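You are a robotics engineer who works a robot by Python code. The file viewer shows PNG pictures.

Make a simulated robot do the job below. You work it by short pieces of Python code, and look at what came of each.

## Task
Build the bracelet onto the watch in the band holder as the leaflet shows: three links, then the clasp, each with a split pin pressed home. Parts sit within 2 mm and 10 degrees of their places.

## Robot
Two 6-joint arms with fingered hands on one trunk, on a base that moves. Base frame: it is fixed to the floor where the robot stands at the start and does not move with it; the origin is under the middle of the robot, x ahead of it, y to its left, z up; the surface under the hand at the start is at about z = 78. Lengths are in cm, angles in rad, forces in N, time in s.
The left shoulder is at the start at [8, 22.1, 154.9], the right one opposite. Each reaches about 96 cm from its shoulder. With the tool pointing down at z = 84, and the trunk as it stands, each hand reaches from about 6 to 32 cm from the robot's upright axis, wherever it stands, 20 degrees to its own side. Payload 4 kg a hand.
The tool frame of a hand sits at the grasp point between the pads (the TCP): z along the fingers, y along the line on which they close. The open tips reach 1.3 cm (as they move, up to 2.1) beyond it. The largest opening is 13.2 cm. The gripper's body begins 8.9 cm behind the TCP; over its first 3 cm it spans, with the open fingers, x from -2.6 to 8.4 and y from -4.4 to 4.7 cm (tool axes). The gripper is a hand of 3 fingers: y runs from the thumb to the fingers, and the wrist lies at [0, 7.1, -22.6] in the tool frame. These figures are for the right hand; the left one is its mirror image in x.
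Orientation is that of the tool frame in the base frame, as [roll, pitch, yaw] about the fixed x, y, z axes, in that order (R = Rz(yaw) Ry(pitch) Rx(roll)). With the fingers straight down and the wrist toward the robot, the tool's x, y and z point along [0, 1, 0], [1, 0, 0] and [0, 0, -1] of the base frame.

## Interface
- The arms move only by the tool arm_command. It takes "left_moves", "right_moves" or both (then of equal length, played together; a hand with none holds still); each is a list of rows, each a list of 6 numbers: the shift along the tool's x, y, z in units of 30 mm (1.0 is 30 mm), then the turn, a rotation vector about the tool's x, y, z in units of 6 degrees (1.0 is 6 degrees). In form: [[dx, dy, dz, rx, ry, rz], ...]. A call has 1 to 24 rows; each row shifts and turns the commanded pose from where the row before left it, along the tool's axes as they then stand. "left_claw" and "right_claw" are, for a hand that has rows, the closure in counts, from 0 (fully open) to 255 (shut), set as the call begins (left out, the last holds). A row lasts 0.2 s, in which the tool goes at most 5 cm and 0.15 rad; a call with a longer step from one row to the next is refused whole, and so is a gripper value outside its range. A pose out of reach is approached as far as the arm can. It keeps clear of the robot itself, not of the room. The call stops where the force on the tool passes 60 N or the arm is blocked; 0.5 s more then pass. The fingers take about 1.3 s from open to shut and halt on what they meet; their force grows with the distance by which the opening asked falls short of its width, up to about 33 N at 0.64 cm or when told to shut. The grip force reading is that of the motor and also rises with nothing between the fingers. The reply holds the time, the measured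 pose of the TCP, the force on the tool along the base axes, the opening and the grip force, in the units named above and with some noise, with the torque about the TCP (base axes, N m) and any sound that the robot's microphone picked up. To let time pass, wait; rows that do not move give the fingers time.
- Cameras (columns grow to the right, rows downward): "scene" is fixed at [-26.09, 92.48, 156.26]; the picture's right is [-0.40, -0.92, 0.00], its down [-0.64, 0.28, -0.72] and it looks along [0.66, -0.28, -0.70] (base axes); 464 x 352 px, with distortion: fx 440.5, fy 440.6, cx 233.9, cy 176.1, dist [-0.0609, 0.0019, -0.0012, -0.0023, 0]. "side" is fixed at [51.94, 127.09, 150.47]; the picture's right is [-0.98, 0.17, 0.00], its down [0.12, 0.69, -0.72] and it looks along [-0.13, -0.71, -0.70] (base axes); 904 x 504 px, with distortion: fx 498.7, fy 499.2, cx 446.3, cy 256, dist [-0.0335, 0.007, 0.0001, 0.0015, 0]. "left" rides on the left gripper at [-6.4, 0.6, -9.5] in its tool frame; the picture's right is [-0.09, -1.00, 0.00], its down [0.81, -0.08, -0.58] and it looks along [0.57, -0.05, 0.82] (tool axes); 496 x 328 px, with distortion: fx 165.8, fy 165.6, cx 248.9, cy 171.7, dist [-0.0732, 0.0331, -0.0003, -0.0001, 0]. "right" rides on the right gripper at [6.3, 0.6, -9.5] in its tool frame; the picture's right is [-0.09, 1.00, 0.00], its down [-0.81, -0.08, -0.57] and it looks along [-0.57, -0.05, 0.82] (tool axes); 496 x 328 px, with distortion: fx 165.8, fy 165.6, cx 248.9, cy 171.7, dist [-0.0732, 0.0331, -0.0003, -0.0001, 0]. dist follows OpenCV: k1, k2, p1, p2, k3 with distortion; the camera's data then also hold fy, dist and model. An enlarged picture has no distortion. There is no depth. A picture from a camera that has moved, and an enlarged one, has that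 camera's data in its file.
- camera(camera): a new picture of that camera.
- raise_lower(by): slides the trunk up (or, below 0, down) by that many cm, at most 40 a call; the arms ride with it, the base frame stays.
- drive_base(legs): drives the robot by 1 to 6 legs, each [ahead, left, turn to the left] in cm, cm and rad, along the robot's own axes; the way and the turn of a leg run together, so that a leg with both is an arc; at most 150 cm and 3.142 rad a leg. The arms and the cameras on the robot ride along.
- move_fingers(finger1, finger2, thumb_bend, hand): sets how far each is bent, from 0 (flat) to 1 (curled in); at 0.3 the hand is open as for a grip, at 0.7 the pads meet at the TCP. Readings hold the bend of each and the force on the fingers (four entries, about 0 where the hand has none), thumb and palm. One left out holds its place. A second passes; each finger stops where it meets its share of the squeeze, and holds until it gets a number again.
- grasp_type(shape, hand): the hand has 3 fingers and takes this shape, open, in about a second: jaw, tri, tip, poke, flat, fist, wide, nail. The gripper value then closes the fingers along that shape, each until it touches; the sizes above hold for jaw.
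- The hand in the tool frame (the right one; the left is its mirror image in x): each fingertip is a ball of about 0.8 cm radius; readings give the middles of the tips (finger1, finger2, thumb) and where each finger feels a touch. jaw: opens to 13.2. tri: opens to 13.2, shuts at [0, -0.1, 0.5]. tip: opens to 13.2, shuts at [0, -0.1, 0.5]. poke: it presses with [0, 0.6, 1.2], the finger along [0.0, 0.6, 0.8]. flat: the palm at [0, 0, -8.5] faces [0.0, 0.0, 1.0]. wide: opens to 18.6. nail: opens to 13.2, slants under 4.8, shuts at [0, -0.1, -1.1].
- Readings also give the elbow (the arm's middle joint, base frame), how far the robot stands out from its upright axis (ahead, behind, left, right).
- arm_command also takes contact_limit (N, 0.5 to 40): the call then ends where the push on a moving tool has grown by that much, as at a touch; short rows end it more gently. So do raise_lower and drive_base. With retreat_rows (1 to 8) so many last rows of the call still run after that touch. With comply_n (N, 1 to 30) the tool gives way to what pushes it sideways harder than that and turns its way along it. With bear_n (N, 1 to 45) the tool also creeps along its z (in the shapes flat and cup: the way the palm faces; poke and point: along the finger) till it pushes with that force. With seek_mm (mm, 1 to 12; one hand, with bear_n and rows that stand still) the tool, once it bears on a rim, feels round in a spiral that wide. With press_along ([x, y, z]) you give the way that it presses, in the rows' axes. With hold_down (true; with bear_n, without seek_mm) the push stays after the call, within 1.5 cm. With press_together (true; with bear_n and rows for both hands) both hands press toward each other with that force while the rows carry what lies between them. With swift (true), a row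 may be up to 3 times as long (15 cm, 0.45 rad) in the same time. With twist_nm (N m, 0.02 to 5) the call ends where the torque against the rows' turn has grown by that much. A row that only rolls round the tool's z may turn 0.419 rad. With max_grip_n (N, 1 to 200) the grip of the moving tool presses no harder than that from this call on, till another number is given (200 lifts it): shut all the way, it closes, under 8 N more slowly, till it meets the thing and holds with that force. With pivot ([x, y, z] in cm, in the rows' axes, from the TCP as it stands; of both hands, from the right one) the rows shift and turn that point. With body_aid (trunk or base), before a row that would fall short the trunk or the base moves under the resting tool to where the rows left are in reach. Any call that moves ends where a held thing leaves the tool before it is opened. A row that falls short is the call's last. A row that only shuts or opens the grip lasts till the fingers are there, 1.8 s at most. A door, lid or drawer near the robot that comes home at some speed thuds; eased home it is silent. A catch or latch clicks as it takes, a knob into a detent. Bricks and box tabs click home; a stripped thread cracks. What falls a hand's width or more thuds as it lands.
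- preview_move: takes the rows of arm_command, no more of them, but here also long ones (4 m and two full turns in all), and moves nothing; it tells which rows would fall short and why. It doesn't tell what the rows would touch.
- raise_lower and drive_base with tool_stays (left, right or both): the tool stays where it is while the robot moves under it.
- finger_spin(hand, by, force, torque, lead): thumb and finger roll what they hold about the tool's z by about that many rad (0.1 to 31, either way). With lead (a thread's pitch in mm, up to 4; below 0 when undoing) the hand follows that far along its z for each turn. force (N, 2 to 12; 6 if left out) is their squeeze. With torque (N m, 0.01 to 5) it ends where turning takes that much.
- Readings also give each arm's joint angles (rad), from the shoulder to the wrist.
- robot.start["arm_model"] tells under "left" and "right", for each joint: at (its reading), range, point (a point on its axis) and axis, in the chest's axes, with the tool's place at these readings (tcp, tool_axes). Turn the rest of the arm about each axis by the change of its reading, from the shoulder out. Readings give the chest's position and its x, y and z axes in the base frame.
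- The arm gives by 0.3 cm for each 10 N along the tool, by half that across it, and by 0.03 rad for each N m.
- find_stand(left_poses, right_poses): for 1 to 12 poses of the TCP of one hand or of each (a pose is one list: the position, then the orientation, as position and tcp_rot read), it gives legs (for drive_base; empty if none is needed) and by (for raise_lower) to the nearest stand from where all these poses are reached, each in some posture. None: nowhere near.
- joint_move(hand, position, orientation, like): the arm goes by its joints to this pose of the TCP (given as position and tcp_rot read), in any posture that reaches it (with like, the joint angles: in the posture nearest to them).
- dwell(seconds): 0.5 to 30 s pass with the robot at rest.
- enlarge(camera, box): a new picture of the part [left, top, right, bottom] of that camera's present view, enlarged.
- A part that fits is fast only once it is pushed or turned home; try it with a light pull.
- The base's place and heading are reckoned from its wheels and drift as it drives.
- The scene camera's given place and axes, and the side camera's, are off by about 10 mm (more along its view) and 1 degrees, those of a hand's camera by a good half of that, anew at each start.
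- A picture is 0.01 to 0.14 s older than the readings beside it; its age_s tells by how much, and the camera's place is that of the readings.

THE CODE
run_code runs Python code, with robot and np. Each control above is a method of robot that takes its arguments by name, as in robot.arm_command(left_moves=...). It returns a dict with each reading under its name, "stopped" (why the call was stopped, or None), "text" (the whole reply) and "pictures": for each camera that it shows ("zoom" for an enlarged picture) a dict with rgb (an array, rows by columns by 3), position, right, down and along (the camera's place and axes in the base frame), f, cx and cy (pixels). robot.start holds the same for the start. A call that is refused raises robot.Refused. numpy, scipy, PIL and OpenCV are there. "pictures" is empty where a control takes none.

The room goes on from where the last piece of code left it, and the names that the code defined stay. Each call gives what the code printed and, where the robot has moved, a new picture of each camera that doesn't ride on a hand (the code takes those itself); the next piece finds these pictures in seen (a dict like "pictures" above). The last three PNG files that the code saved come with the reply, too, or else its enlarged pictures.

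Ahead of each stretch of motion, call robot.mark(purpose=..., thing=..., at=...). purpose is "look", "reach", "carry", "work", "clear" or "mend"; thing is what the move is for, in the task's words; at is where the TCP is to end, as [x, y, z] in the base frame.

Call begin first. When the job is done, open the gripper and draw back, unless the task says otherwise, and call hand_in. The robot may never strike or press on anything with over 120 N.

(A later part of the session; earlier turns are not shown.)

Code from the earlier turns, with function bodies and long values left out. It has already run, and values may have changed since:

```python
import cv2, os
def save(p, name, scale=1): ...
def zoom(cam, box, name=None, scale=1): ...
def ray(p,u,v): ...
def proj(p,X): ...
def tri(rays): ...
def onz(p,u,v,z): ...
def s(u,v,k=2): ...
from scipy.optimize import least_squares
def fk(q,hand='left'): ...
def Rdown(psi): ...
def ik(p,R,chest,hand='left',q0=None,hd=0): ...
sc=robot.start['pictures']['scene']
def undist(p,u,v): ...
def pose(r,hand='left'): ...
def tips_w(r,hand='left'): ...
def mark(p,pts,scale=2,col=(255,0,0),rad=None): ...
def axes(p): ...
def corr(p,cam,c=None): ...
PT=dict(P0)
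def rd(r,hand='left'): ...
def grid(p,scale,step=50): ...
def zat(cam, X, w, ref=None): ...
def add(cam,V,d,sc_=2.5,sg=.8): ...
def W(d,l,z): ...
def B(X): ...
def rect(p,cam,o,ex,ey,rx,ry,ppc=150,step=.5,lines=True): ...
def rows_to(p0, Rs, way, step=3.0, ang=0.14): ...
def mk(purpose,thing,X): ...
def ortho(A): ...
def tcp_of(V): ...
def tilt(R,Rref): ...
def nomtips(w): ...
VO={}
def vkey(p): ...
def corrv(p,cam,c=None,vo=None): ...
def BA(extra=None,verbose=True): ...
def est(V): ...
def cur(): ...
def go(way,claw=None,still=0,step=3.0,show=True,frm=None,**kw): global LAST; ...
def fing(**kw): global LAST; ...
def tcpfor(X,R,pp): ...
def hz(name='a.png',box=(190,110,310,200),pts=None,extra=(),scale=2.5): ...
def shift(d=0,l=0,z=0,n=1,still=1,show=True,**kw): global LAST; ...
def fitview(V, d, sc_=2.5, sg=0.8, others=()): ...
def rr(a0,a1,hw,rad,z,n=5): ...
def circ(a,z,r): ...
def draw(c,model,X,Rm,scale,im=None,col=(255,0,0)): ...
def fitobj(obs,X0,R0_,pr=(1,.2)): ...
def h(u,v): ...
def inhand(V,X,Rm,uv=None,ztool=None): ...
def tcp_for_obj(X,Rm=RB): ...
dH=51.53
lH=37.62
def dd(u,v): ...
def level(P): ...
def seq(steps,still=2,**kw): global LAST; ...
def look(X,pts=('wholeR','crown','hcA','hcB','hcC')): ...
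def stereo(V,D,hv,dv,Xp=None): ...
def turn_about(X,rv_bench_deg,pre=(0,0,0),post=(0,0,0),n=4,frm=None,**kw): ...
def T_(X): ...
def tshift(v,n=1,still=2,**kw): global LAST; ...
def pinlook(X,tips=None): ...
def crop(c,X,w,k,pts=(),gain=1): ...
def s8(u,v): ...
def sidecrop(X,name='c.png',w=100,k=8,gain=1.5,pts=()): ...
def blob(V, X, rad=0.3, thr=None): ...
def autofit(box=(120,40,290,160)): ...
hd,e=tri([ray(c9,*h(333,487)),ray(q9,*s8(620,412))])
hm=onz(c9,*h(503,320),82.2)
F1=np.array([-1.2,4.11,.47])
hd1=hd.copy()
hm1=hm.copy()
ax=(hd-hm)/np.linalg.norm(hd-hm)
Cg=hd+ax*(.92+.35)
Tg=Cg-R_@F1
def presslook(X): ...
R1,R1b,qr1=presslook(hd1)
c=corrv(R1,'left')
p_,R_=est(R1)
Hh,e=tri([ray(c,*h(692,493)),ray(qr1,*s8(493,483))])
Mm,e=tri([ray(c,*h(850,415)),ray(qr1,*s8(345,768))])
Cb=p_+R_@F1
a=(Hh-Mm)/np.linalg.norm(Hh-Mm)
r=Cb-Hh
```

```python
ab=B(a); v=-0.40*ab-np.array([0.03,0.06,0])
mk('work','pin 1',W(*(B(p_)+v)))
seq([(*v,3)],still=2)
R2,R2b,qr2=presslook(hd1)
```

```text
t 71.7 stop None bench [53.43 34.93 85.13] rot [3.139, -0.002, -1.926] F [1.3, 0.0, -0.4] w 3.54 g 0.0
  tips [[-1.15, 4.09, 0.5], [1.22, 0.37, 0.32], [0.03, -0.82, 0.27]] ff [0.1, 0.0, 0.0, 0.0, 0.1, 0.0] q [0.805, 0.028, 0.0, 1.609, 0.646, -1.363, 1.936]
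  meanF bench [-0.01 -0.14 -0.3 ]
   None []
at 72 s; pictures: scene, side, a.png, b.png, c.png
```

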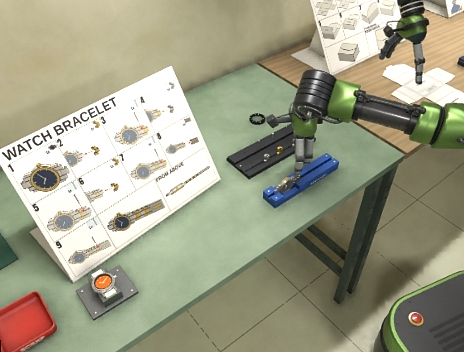

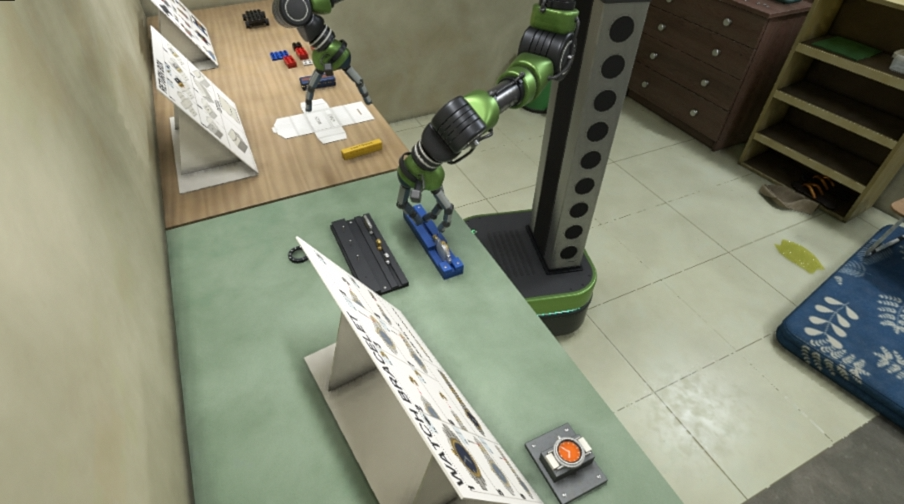

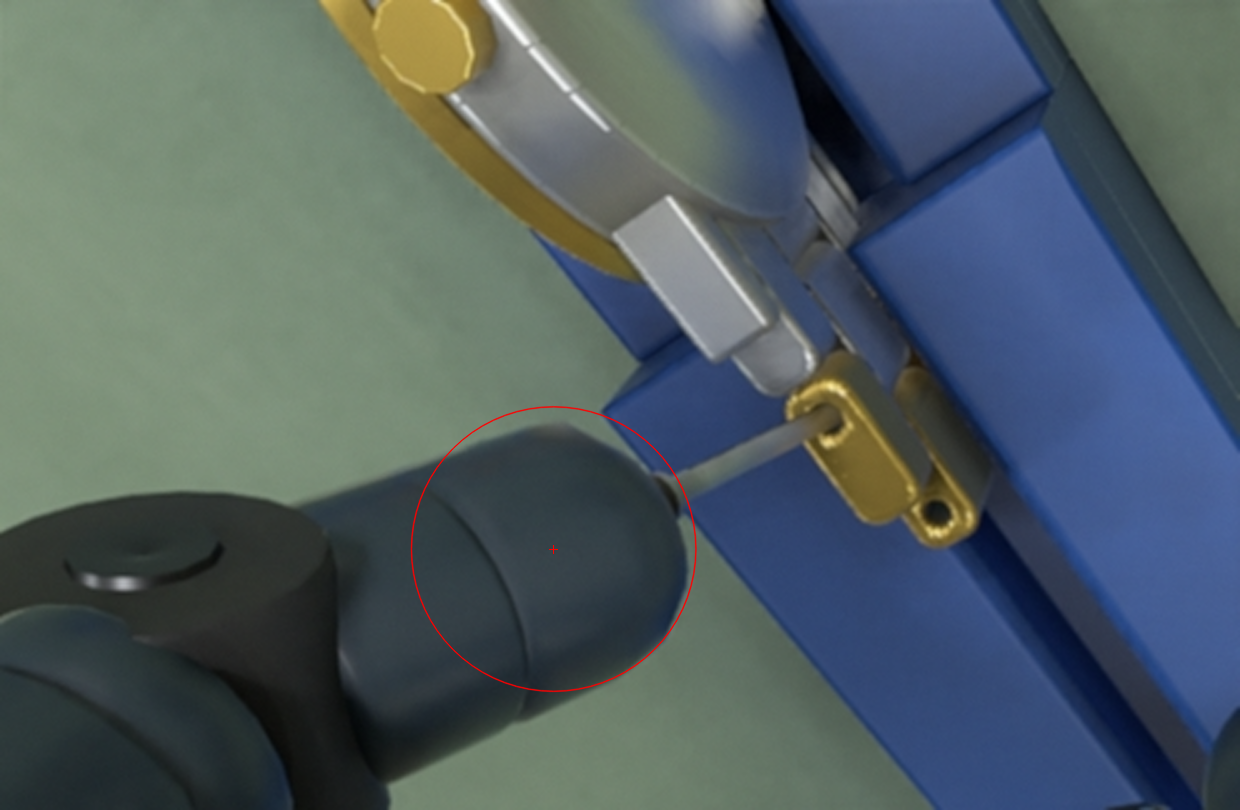

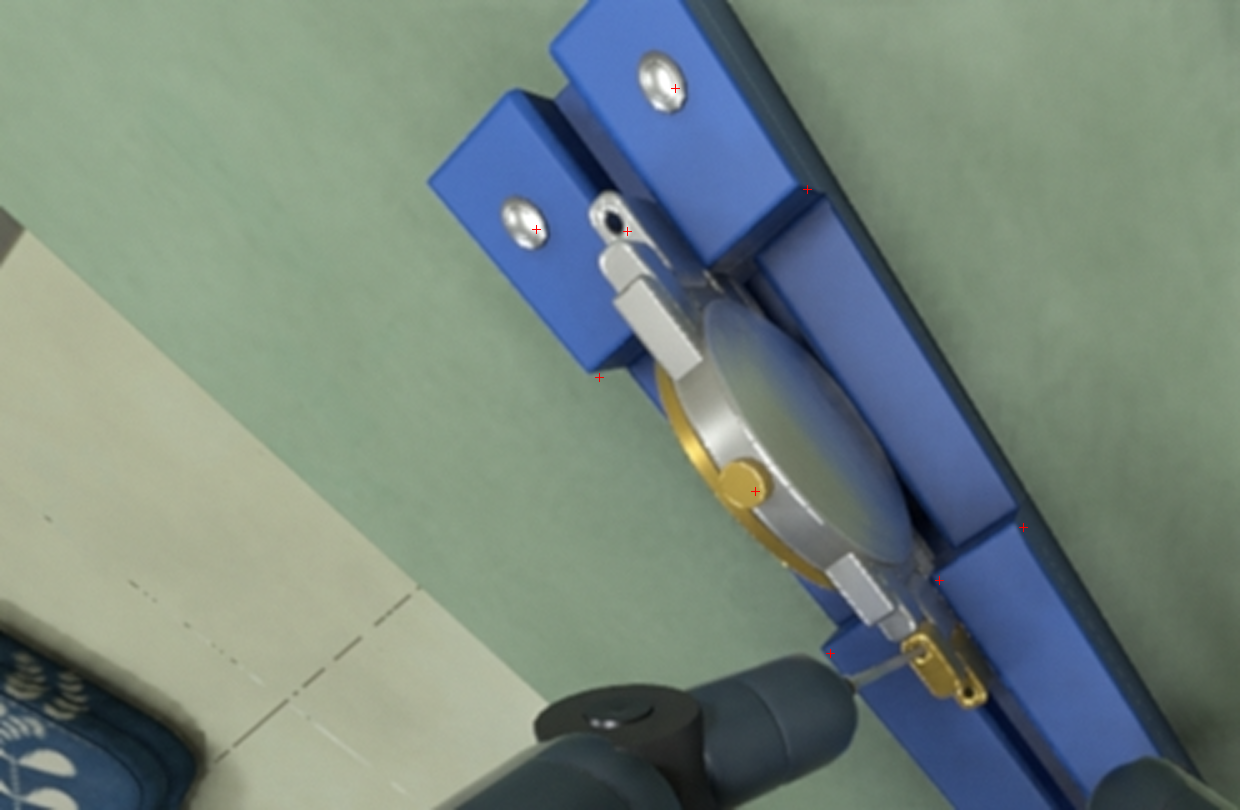

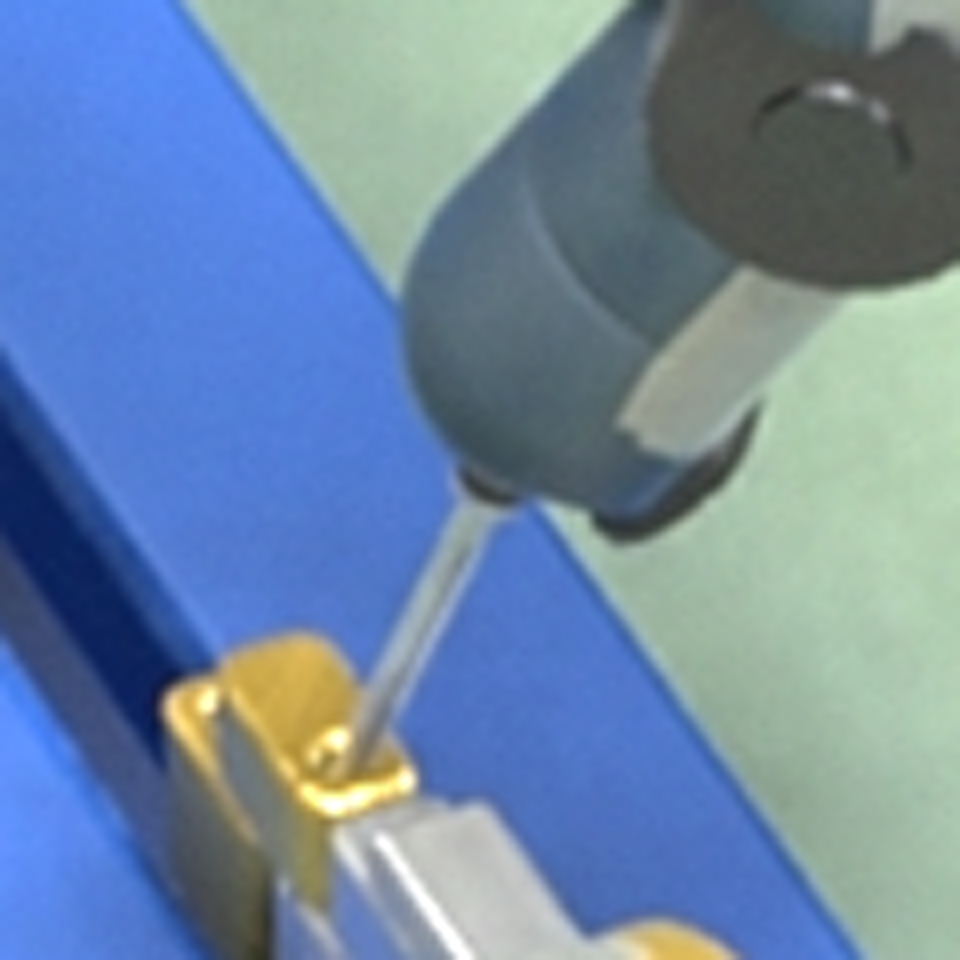

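```python
fitview(R2,{'crown':(425,42),'hcA':(1041,129),'hcB':(853,250),'hcC':(603,411)},others=[(R2b,{'hs1':(662,82),'hs2':(525,223),'wholeL':(614,222)})])
p_,R_=est(R2); Cb=p_+R_@F1; r=Cb-Hh; print('tcp',B(p_).round(2),'ball',B(Cb).round(2),'along',r@a,'perp',B(r-(r@a)*a).round(2))
# automatic view fit: warp a reference view by the plane through each mark, then match
def warp_patch(cref,cnew,X,half):
    u=proj(cnew,X); g=np.arange(-half,half+1); uu,vv=np.meshgrid(np.round(u[0])+g,np.round(u[1])+g)
    d=cnew['along'][None,None]+cnew['right']*((uu-cnew['cx'])/cnew['f'])[...,None]+cnew['down']*((vv-cnew['cy'])/cnew['f'])[...,None]
    t=(X[2]-cnew['position'][2])/d[...,2]; P=cnew['position']+d*t[...,None]-cref['position']
    z=P@cref['along']; mx=(cref['cx']+cref['f']*(P@cref['right'])/z).astype(np.float32); my=(cref['cy']+cref['f']*(P@cref['down'])/z).astype(np.float32)
    ok=mx.min()>=0 and my.min()>=0 and mx.max()<cref['rgb'].shape[1]-1 and my.max()<cref['rgb'].shape[0]-1
    return cv2.remap(cref['rgb'],mx,my,cv2.INTER_LINEAR),u,ok
def track(cref,V,X,size=.45,sr=14):
    c=corrv(V,'left'); half=int(max(8,c['f']*size/((X-c['position'])@c['along'])))
    T,u,ok=warp_patch(cref,c,X,half); x0=int(round(u[0]))-half-sr; y0=int(round(u[1]))-half-sr; n=2*(half+sr)+1
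    if not ok or x0<0 or y0<0 or x0+n>V['rgb'].shape[1] or y0+n>V['rgb'].shape[0]: return None
    M=cv2.matchTemplate(V['rgb'][y0:y0+n,x0:x0+n].astype(np.float32),T.astype(np.float32),cv2.TM_CCOEFF_NORMED)
    j,i=np.unravel_index(M.argmax(),M.shape)
    if M.max()<.85 or min(i,j)==0 or max(i,j)==2*sr: return None
    di=(M[j,i-1]-M[j,i+1])/(2*(M[j,i-1]-2*M[j,i]+M[j,i+1])); dj=(M[j-1,i]-M[j+1,i])/(2*(M[j-1,i]-2*M[j,i]+M[j+1,i]))
    return u+np.array([i-sr+di,j-sr+dj]),M.max()
def vfit(views,refs,names,show=True):
    obs=[]
    for V in views:
        for k in names:
            best=None
            for cr in refs:
                t=track(cr,V,PT[k])
                if t is not None and (best is None or abs(np.log(cr['f']/V['f']))<best[2]): best=(t[0],t[1],abs(np.log(cr['f']/V['f'])))
            if best: obs.append((V,k,best[0]))
    def f(o): return np.r_[np.concatenate([(proj(corrv(U,'left',vo=o),PT[k])-uv)/.4 for U,k,uv in obs]),o[:3]/.1,o[3:]/.002]
    r=least_squares(f,np.zeros(6),x_scale=[1,1,1,.01,.01,.01],loss='soft_l1',f_scale=2); VO[vkey(views[0])]=r.x
    if show: print('vfit',[k for _,k,_ in obs],'off',B(r.x[:3]).round(3),'rms',np.sqrt(np.mean((r.fun[:-6]*.4)**2)).round(2))
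REFH=[corrv(R1,'left'),corrv(R1b,'left')]
old=VO[vkey(R2)].copy(); VO.pop(vkey(R2))
vfit([R2,R2b],REFH,['hs1','hs2','wholeL','crown','hcA','hcB','hcC','hcD','hcE'])
print(B(old[:3]).round(3)); p_,R_=est(R2); Cb=p_+R_@F1; r=Cb-Hh; print('tcp',B(p_).round(2),'ball',B(Cb).round(2),'along',r@a,'perp',B(r-(r@a)*a).round(2))
```

```text
view off [ 0.08  -0.107 -0.026] res [ 0.5  0.2  0.4 -0.7 -0.8 -0.7  0.3  0.9  0.1 -0.3 -0.7 -0.2  0.1  1. ]
tcp [53.43 35.   85.23] ball [50.79 38.38 84.77] along 0.8761180955236332 perp [-0.11  0.03 -0.03]
vfit ['hcA', 'hcB', 'hcC', 'hs1', 'hs2', 'wholeL', 'crown', 'hcA', 'hcB', 'hcC', 'hcD', 'hcE'] off [ 0.098 -0.091 -0.005] rms 0.82
[ 0.08  -0.107 -0.026]
tcp [53.42 35.   85.27] ball [50.79 38.38 84.8 ] along 0.910483794674392 perp [-0.1   0.02 -0.03]
at 72 s; pictures: none, as the robot has not moved
```

```python
HN=['hs1','hs2','wholeL','crown','hcA','hcB','hcC','hcD','hcE']
def plook(X):
    global p_,R_
    V=zoom('left',(135,95,245,168)); U=zoom('left',(20,0,270,165)); vfit([V,U],REFH,HN); p_,R_=est(V)
    save(mark(corrv(V,'left'),[p_+R_@F1],2.5,rad=.8),'a.png'); q=sidecrop(X,w=120,gain=1.7)
    print('tcp',B(p_).round(2),'ball',B(p_+R_@F1).round(2)); return V,U,q
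v=-0.12*ab+np.array([0.04,0,0])
seq([(*v,3)],still=2)
R3,R3b,qr3=plook(hd1)
```

```text
t 72.8 stop None bench [53.48 34.99 85.16] rot [3.139, -0.002, -1.926] F [-0.8, -0.3, 0.7] w 3.54 g 0.1
  tips [[-1.15, 4.09, 0.5], [1.22, 0.37, 0.32], [0.03, -0.82, 0.27]] ff [0.1, 0.1, 0.0, 0.0, 0.0, 0.1] q [0.803, 0.03, 0.0, 1.606, 0.646, -1.36, 1.934]
  meanF bench [-0.11 -0.14 -0.11]
   None []
vfit ['hcA', 'hcB', 'hs1', 'hs2', 'wholeL', 'crown', 'hcA', 'hcB', 'hcD', 'hcE'] off [-0.04   0.004 -0.151] rms 0.18
tcp [53.47 34.97 85.12] ball [50.84 38.35 84.66]
at 73 s; pictures: scene, side, a.png, c.png
```

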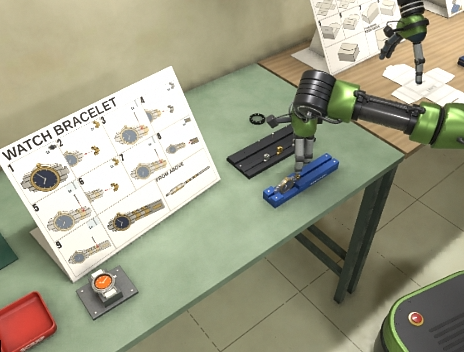

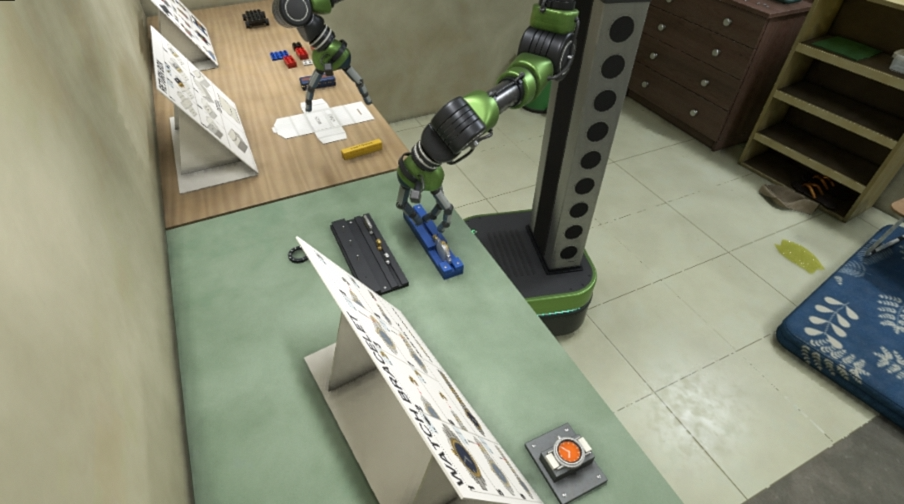

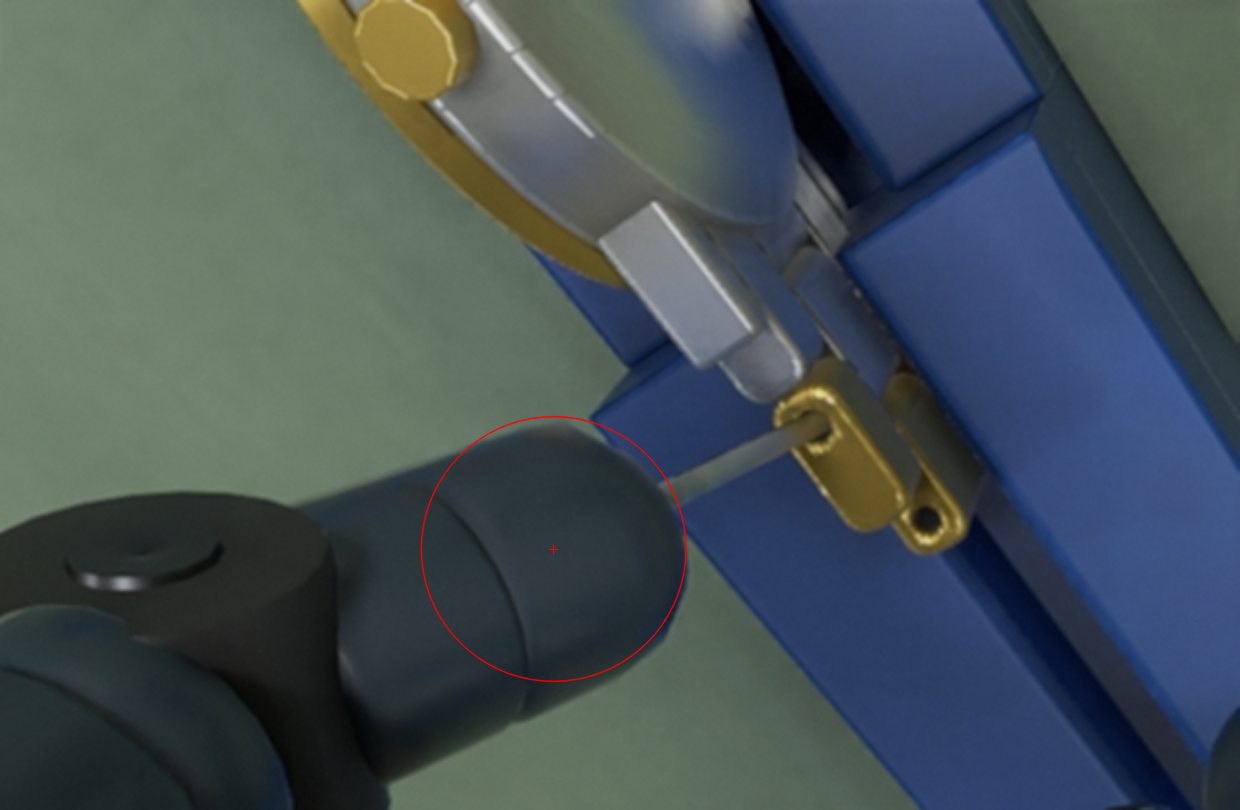

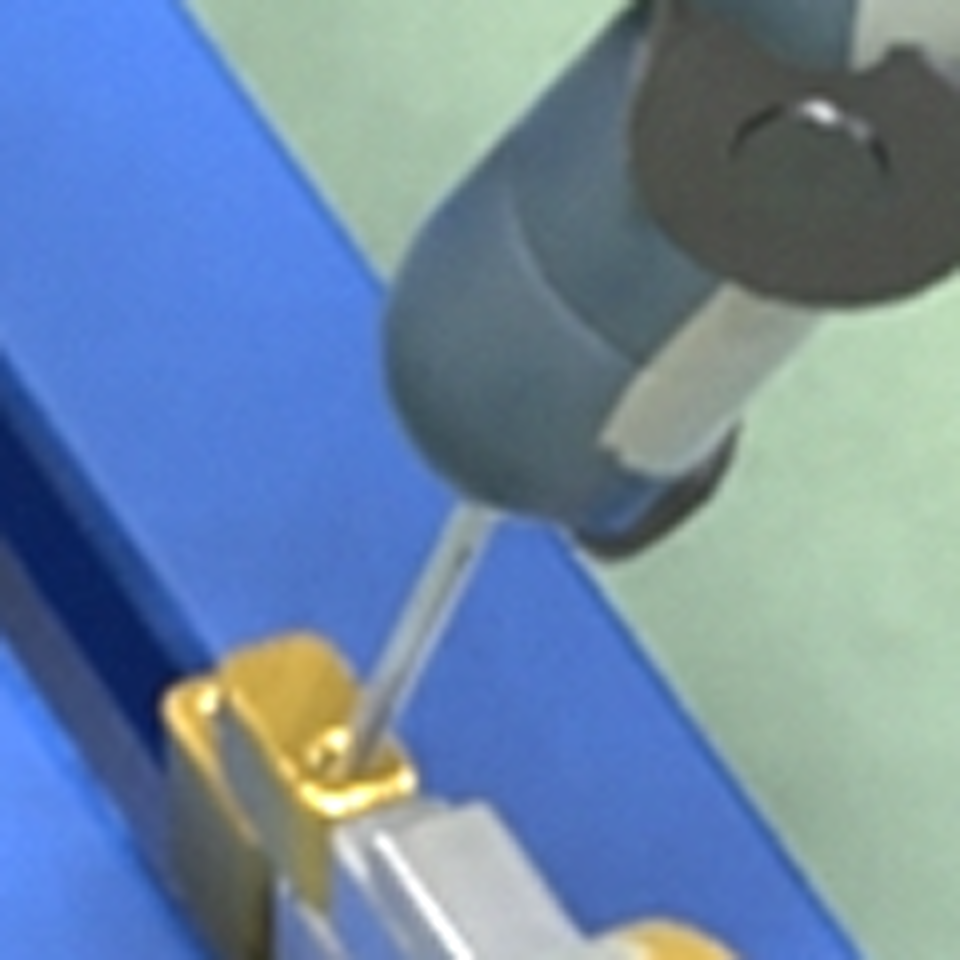

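```python
v=-0.08*ab
seq([(*v,2)],still=2)
R4,R4b,qr4=plook(hd1)
```

```text
t 73.7 stop None bench [53.59 34.88 85.05] rot [3.139, -0.002, -1.926] F [0.5, -0.5, 1.1] w 3.54 g 0.2
  tips [[-1.15, 4.09, 0.5], [1.22, 0.37, 0.32], [0.03, -0.82, 0.27]] ff [0.0, 0.1, 0.0, 0.0, 0.0, 0.1] q [0.801, 0.031, 0.0, 1.6, 0.646, -1.356, 1.934]
  meanF bench [0.52 0.06 0.27]
   None []
vfit ['hcA', 'hcB', 'hs1', 'hs2', 'wholeL', 'crown', 'hcA', 'hcB', 'hcD', 'hcE'] off [ 0.022 -0.054 -0.081] rms 0.16
tcp [53.54 34.95 85.03] ball [50.91 38.33 84.57]
at 74 s; pictures: scene, side, a.png, c.png
```

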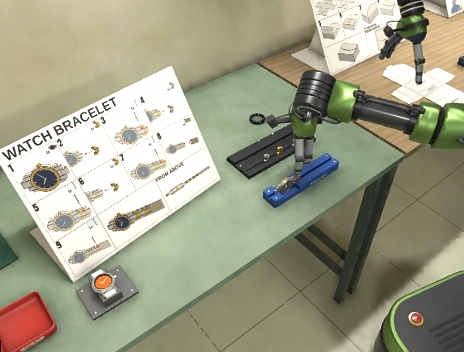

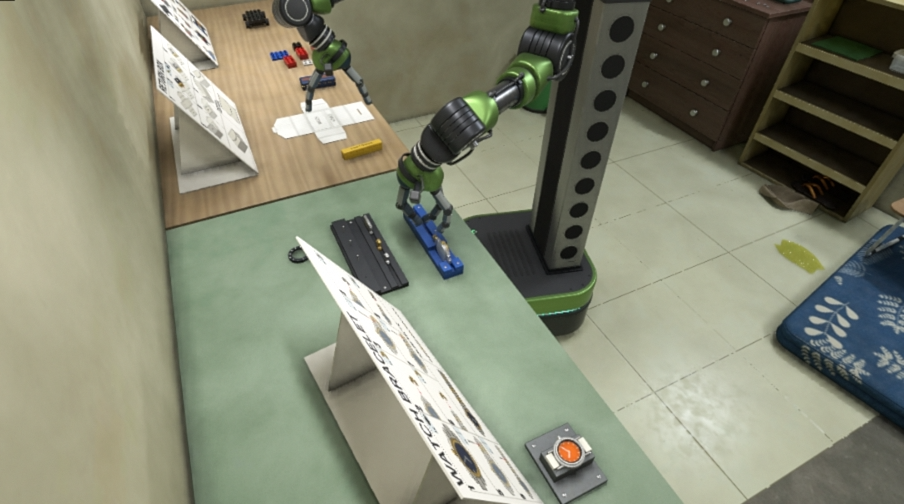

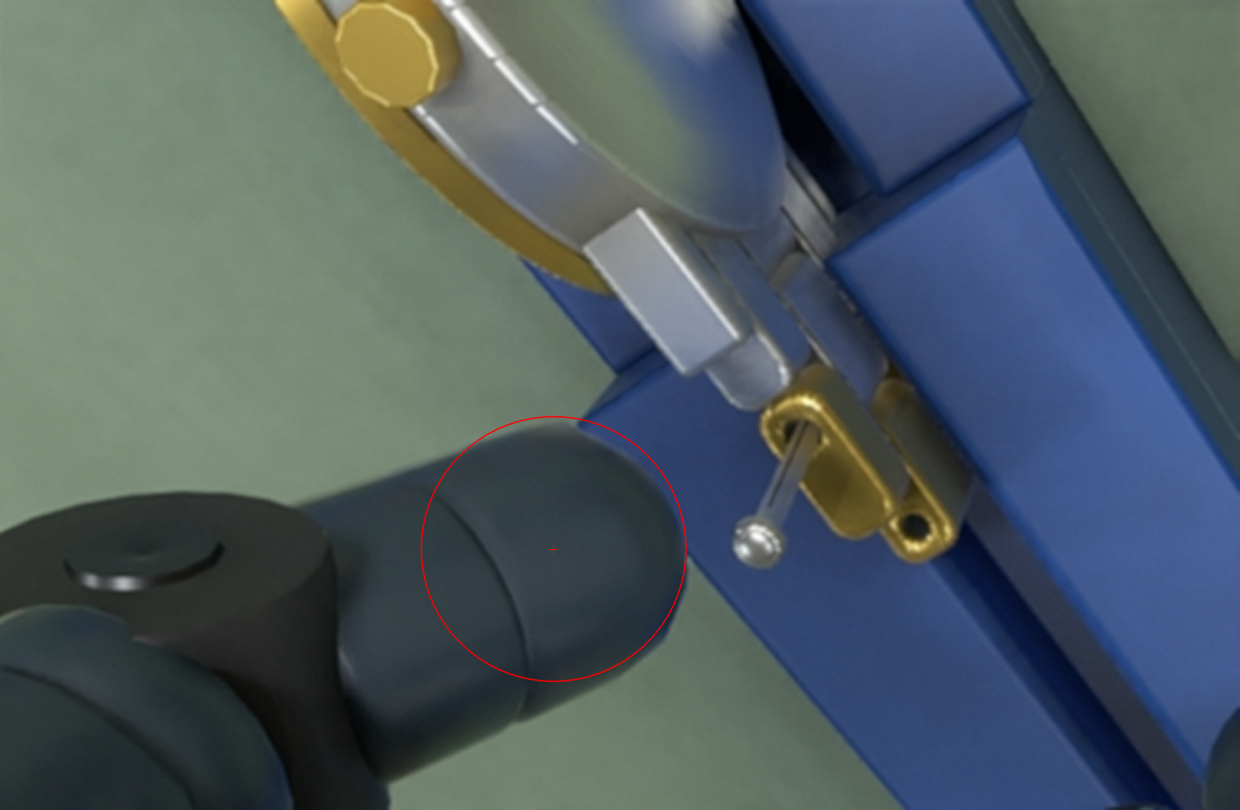

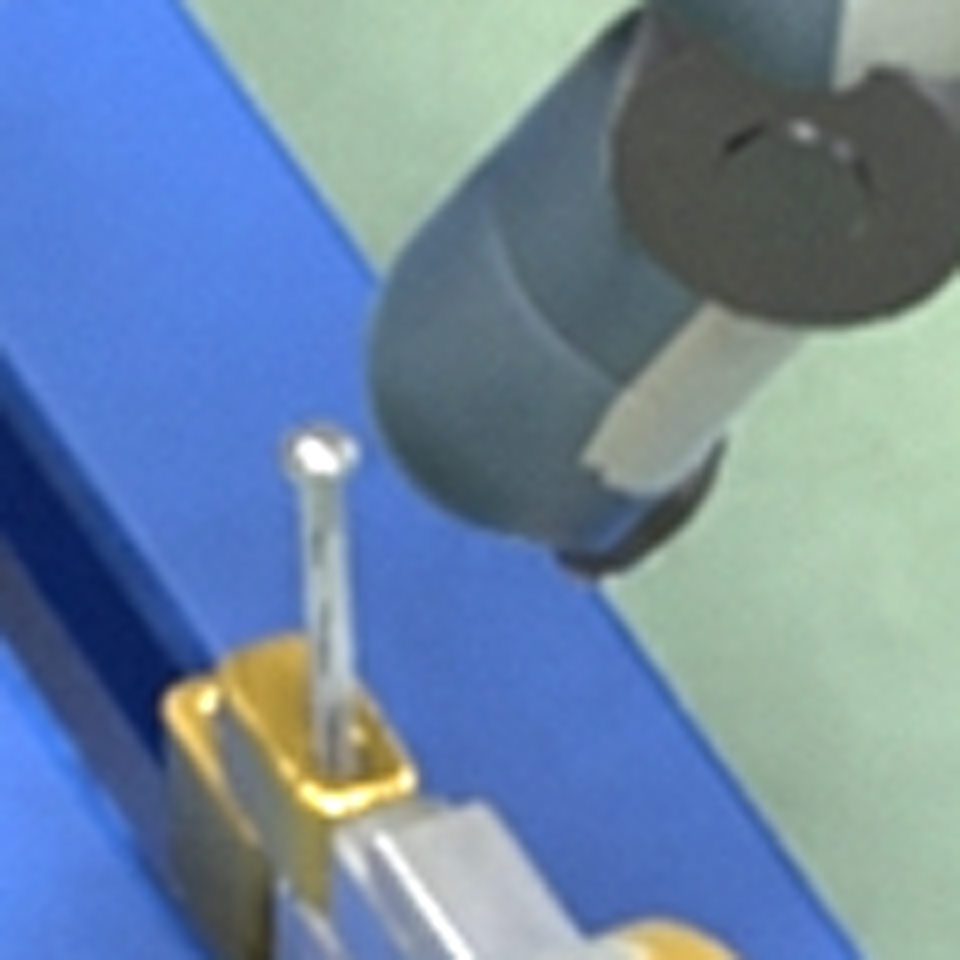

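```python
c=corrv(R4,'left')
Hh,e=tri([ray(c,*h(759,542)),ray(qr4,*s8(320,452))]); print('head',B(Hh).round(2),e)
Mm,e=tri([ray(c,*h(806,430)),ray(qr4,*s8(337,765))]); print('mouth',B(Mm).round(2),e)
a=(Hh-Mm)/np.linalg.norm(Hh-Mm); print(B(a).round(3),np.degrees(np.arccos(a[2])),np.linalg.norm(Hh-Mm))
Z=zoom('left',(180,120,240,160)); save(Z,'a.png',2.5)
D=zat('scene',Mm,78,sc); q,im=crop(corr(D,'scene'),Mm+np.array([0,0,.6]),110,8,[Hh,Mm],1.4); save(im,'b.png')
```

```text
head [51.66 37.57 83.91] [0.005638776154307598, 0.0056387761543090316]
mouth [51.63 37.66 82.19] [0.006406669936599984, 0.00640666993659793]
[ 0.018 -0.052  0.998] 3.1792141886375136 1.723557307836138
at 74 s; pictures: a.png, b.png
```

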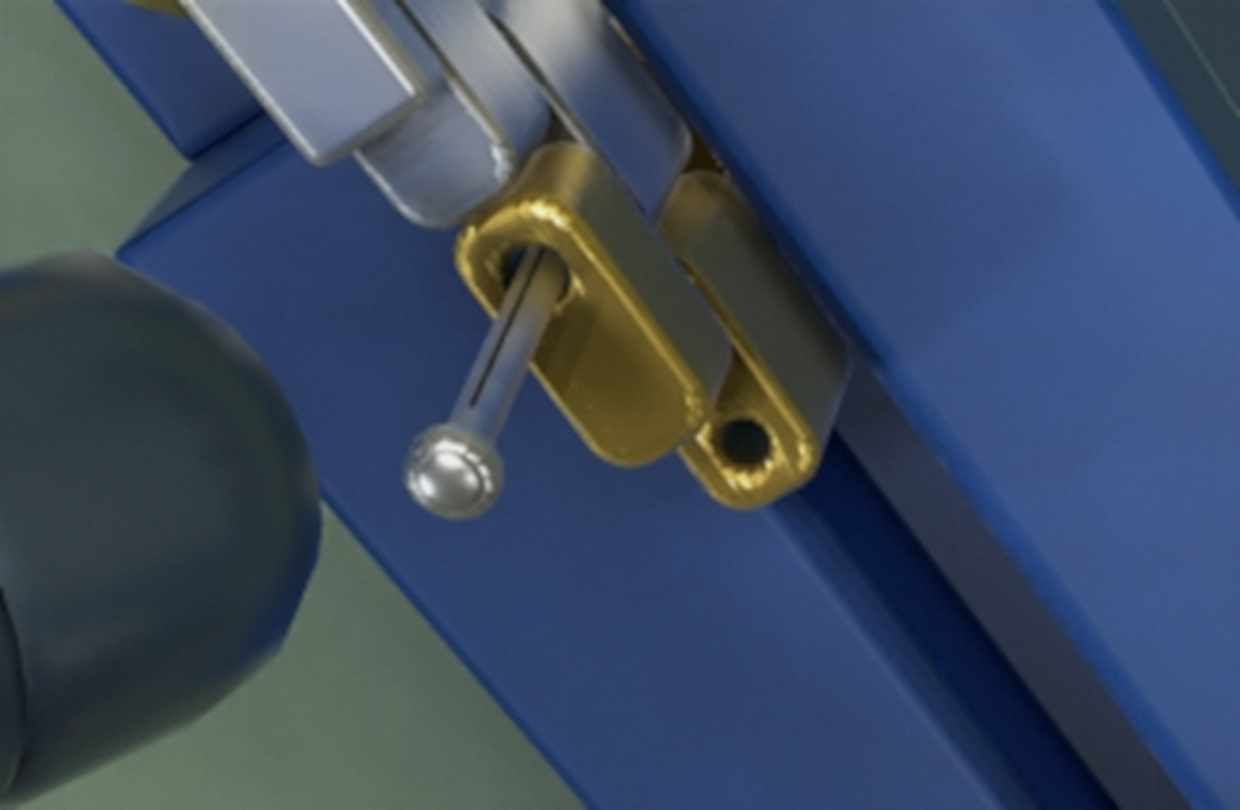

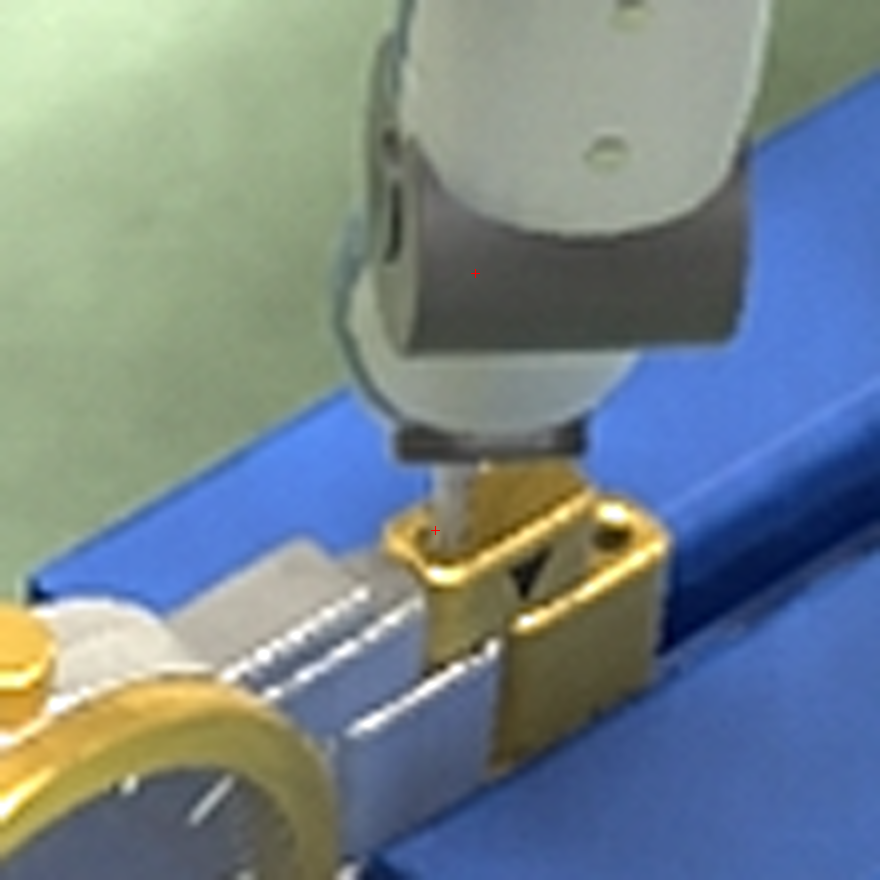

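```python
def fitball(obs,C0):
    def f(x):
        res=[]
        for c,uv in obs:
            o,d=ray(c,*uv); res.append(np.linalg.norm(np.cross(x[:3]-o,d))-x[3])
        return res
    r=least_squares(f,np.r_[C0,.78]); return r.x,r.fun
p_,R_=est(R4); c=corrv(R4,'left'); cz=corrv(Z,'left')
obs=[(qr4,s8(*uv)) for uv in [(372,320),(367,370),(378,425),(410,480),(450,513),(500,535)]]+[(cz,h(*uv)) for uv in [(150,275),(210,308),(265,358),(300,425),(320,500),(313,575),(280,648)]]
x,res=fitball(obs,p_+R_@F1); print(B(x[:3]).round(2),x[3].round(2),T_(x[:3]),np.round(res,2))
save(mark(qr4,[x[:3]],8,rad=x[3]),'c.png'); save(mark(c,[x[:3]],2.5,rad=x[3]),'a.png')
```

```text
[50.93 38.3  84.72] 0.77 [-1.192  4.075  0.324] [-0.01 -0.01 -0.01 -0.01 -0.02 -0.02  0.02  0.02  0.02  0.    0.01  0.
  0.01]
at 74 s; pictures: c.png, a.png
```

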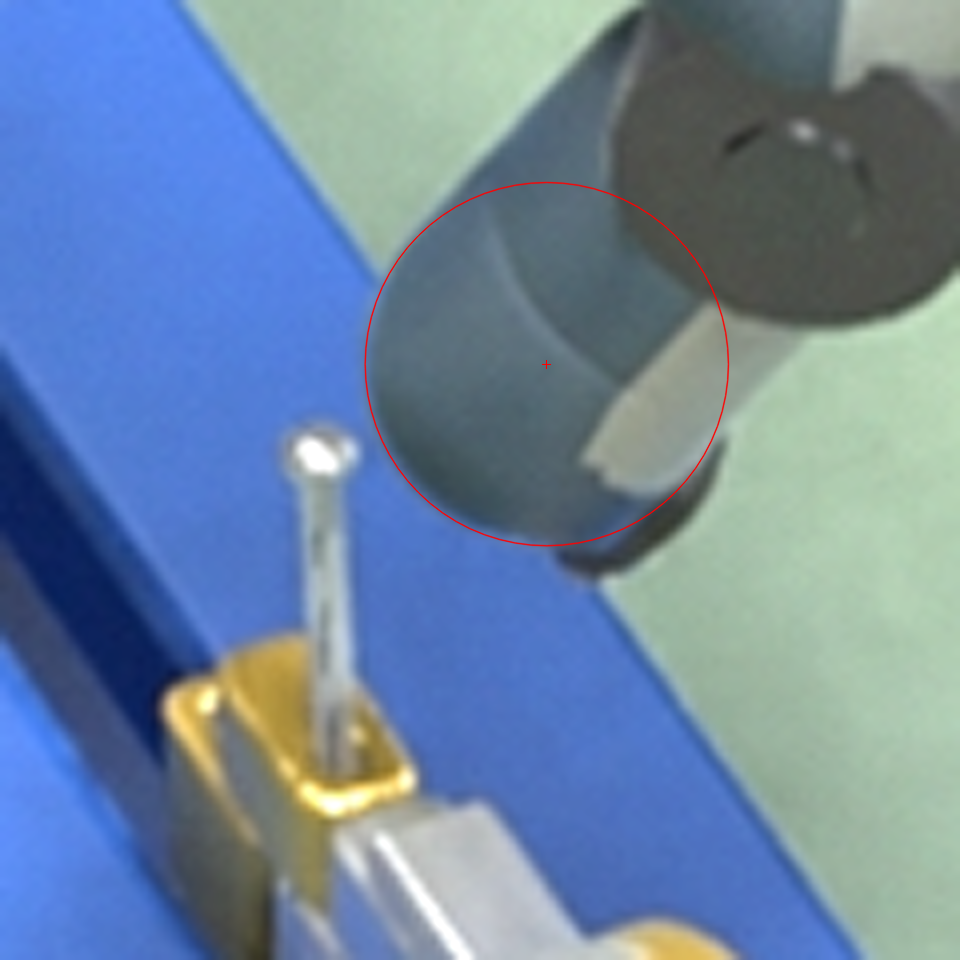

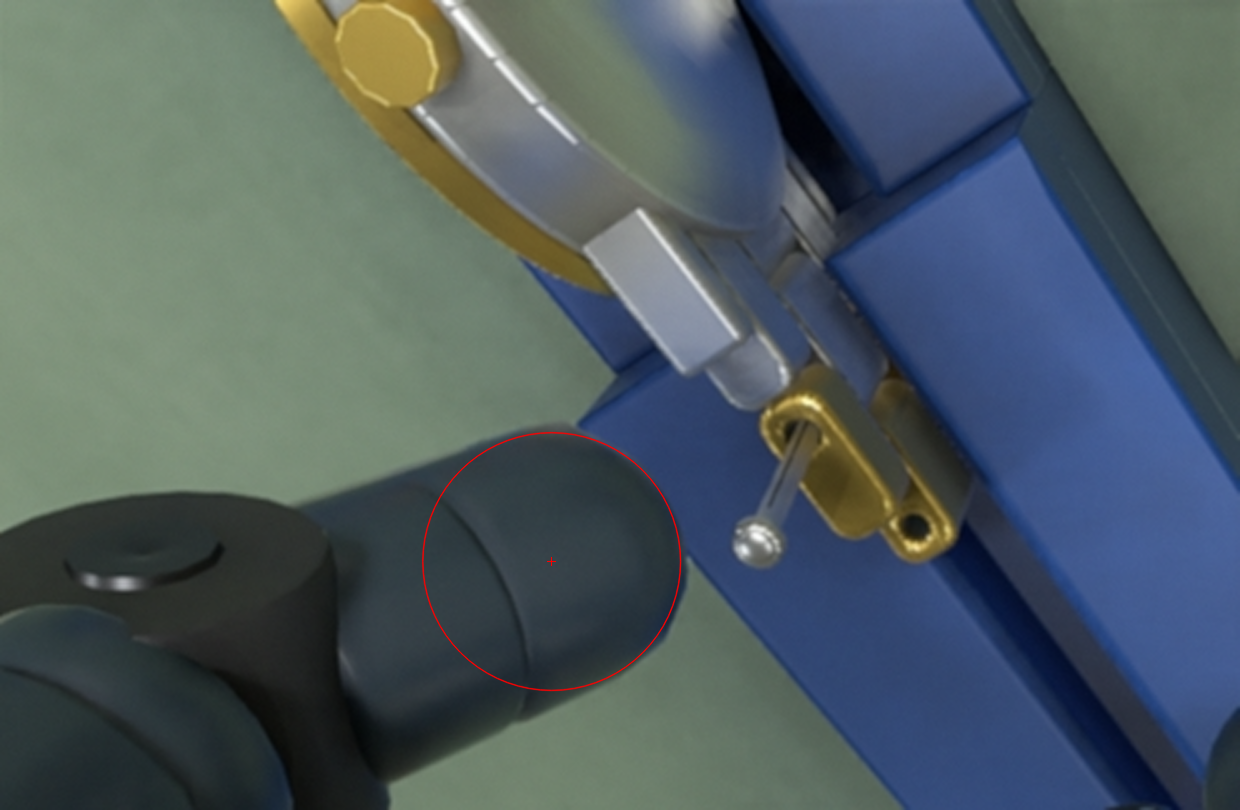

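```python
F1=np.array([-1.19,4.075,0.33])
Cb=B(p_+R_@F1); tg=np.array([51.66,37.58,85.0]); d=tg-Cb; print(d)
mk('work','pin 1',p_+W(*d))
seq([(d[0]*.15,d[1]*.15,d[2]+.05,1),(d[0]*.85,d[1]*.85,0,3)],still=2)
R5,R5b,qr5=plook(hd1)
```

```text
[ 0.72750248 -0.7193196   0.28769684]
t 75.0 stop None bench [54.12 34.27 85.35] rot [3.137, -0.002, -1.926] F [0.1, 0.0, -0.4] w 3.54 g 0.1
  tips [[-1.15, 4.09, 0.5], [1.22, 0.37, 0.32], [0.03, -0.82, 0.27]] ff [0.0, 0.0, 0.1, 0.1, 0.1, 0.0] q [0.778, 0.038, 0.0, 1.602, 0.637, -1.351, 1.958]
  meanF bench [ 0.09 -0.08  0.38]
   None []
vfit ['hcA', 'hcB', 'hs1', 'hs2', 'wholeL', 'crown', 'hcA', 'hcB', 'hcD', 'hcE'] off [-0.024 -0.02  -0.111] rms 0.41
tcp [54.24 34.33 85.36] ball [51.64 37.68 85.04]
at 75 s; pictures: scene, side, a.png, c.png
```

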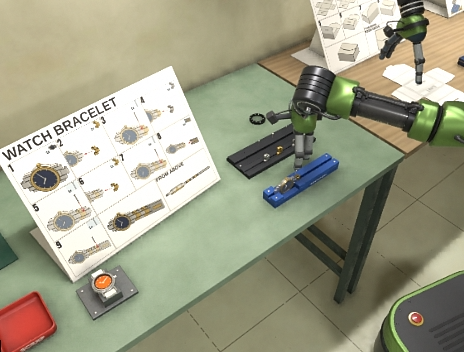

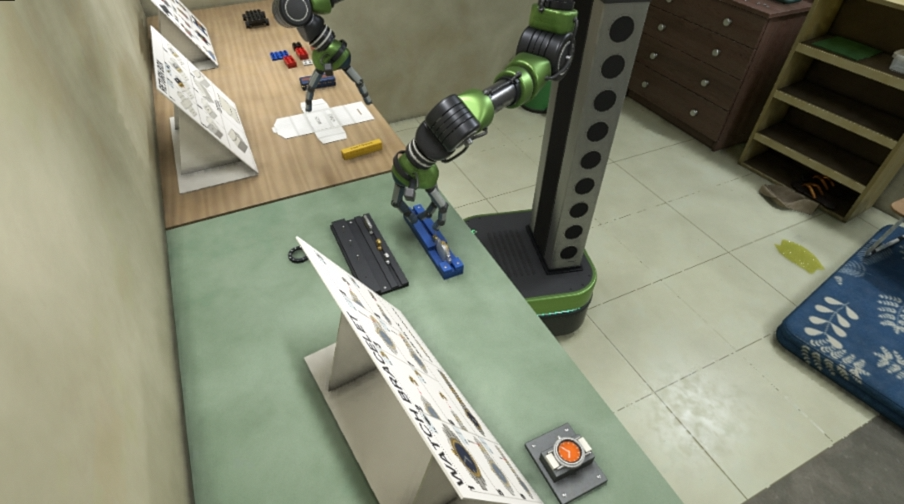

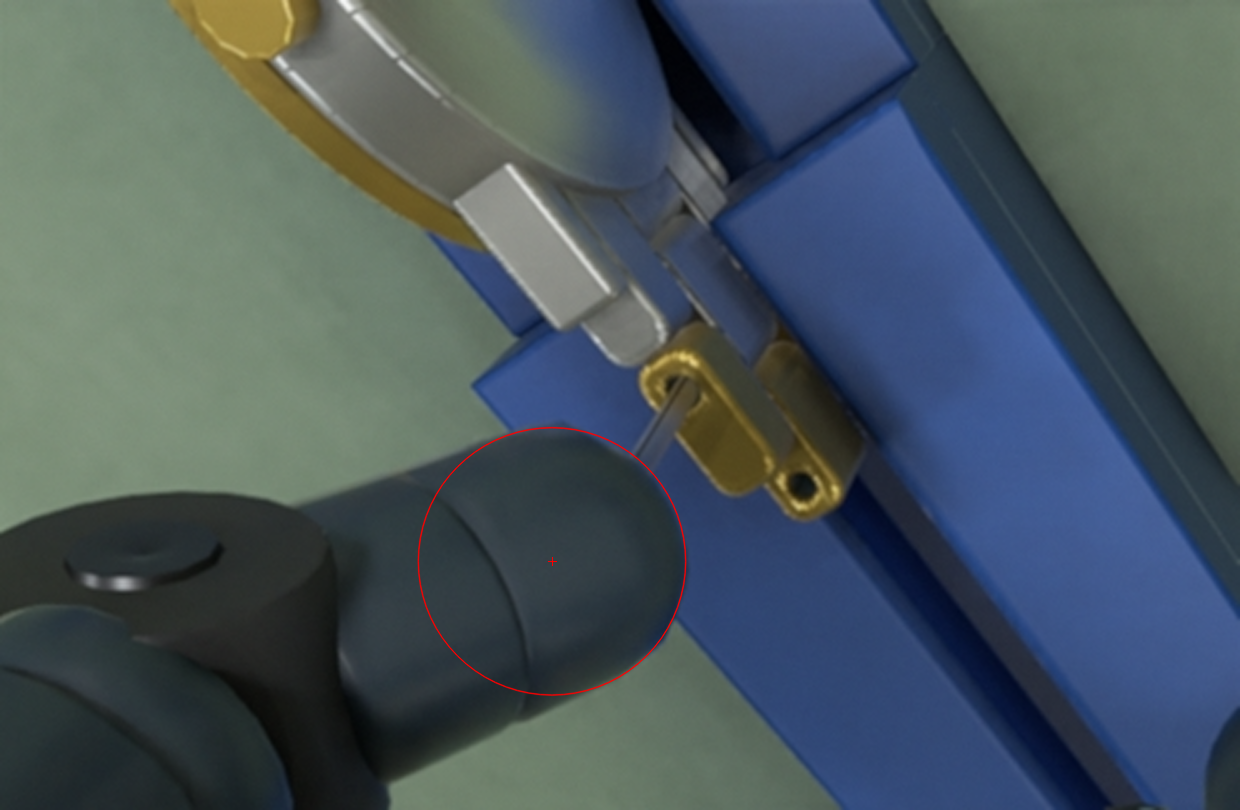

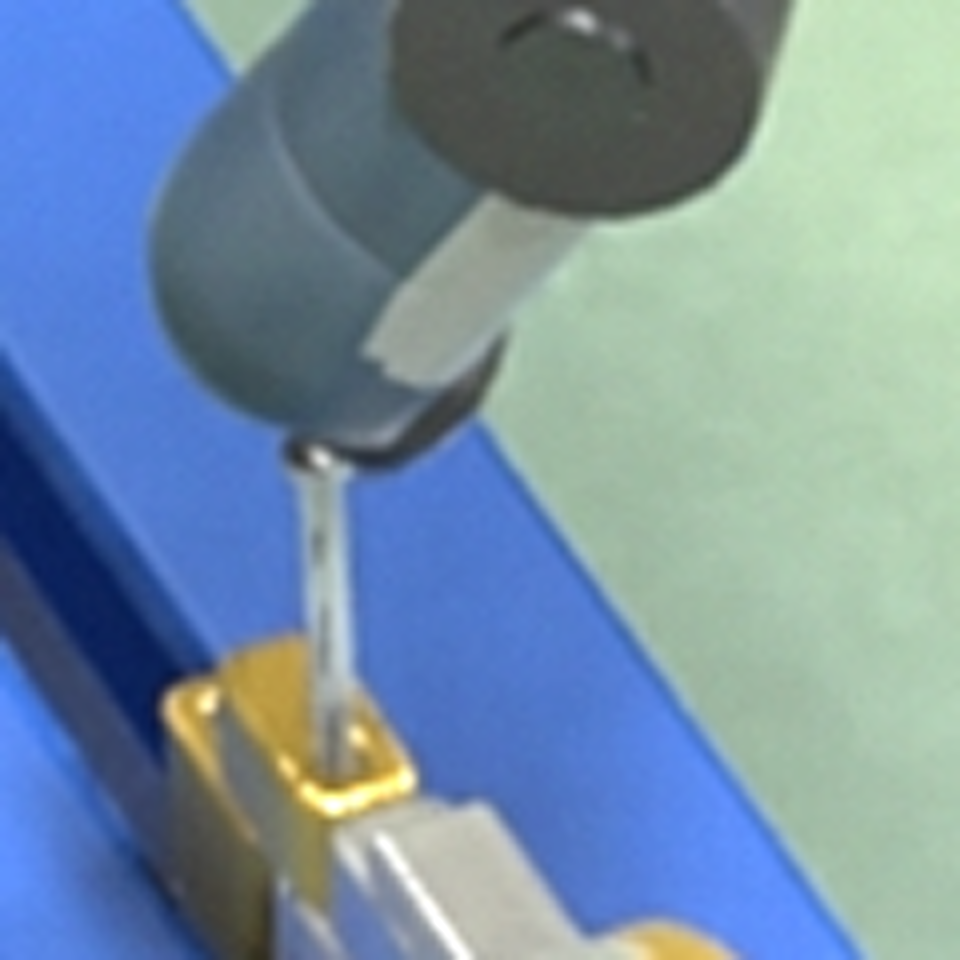

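```python
mk('work','pin 1',p_+W(0,-.08,-2))
seq([(0,-.08,-.15,1),(0,0,-.35,4)],still=2,contact_limit=4)
R6,R6b,qr6=plook(hd1)
```

```text
t 77.1 stop None bench [54.2  34.13 84.82] rot [3.136, -0.001, -1.926] F [0.8, -0.2, 1.4] w 3.75 g 0.4
  tips [[-1.22, 4.3, 0.49], [1.22, 0.37, 0.32], [0.03, -0.82, 0.27]] ff [0.8, 0.0, 0.1, 0.1, 0.0, 0.1] q [0.775, 0.038, 0.0, 1.587, 0.637, -1.337, 1.951]
  meanF bench [ 0.11 -0.    2.34]
   [[-1.1, 4.51, 1.35], None, None] []
vfit ['hcA', 'hs2', 'wholeL', 'crown', 'hcA', 'hcB', 'hcD', 'hcE'] off [-0.015  0.027 -0.058] rms 0.64
tcp [54.23 34.22 84.8 ] ball [51.63 37.57 84.48]
at 77 s; pictures: scene, side, a.png, c.png
```

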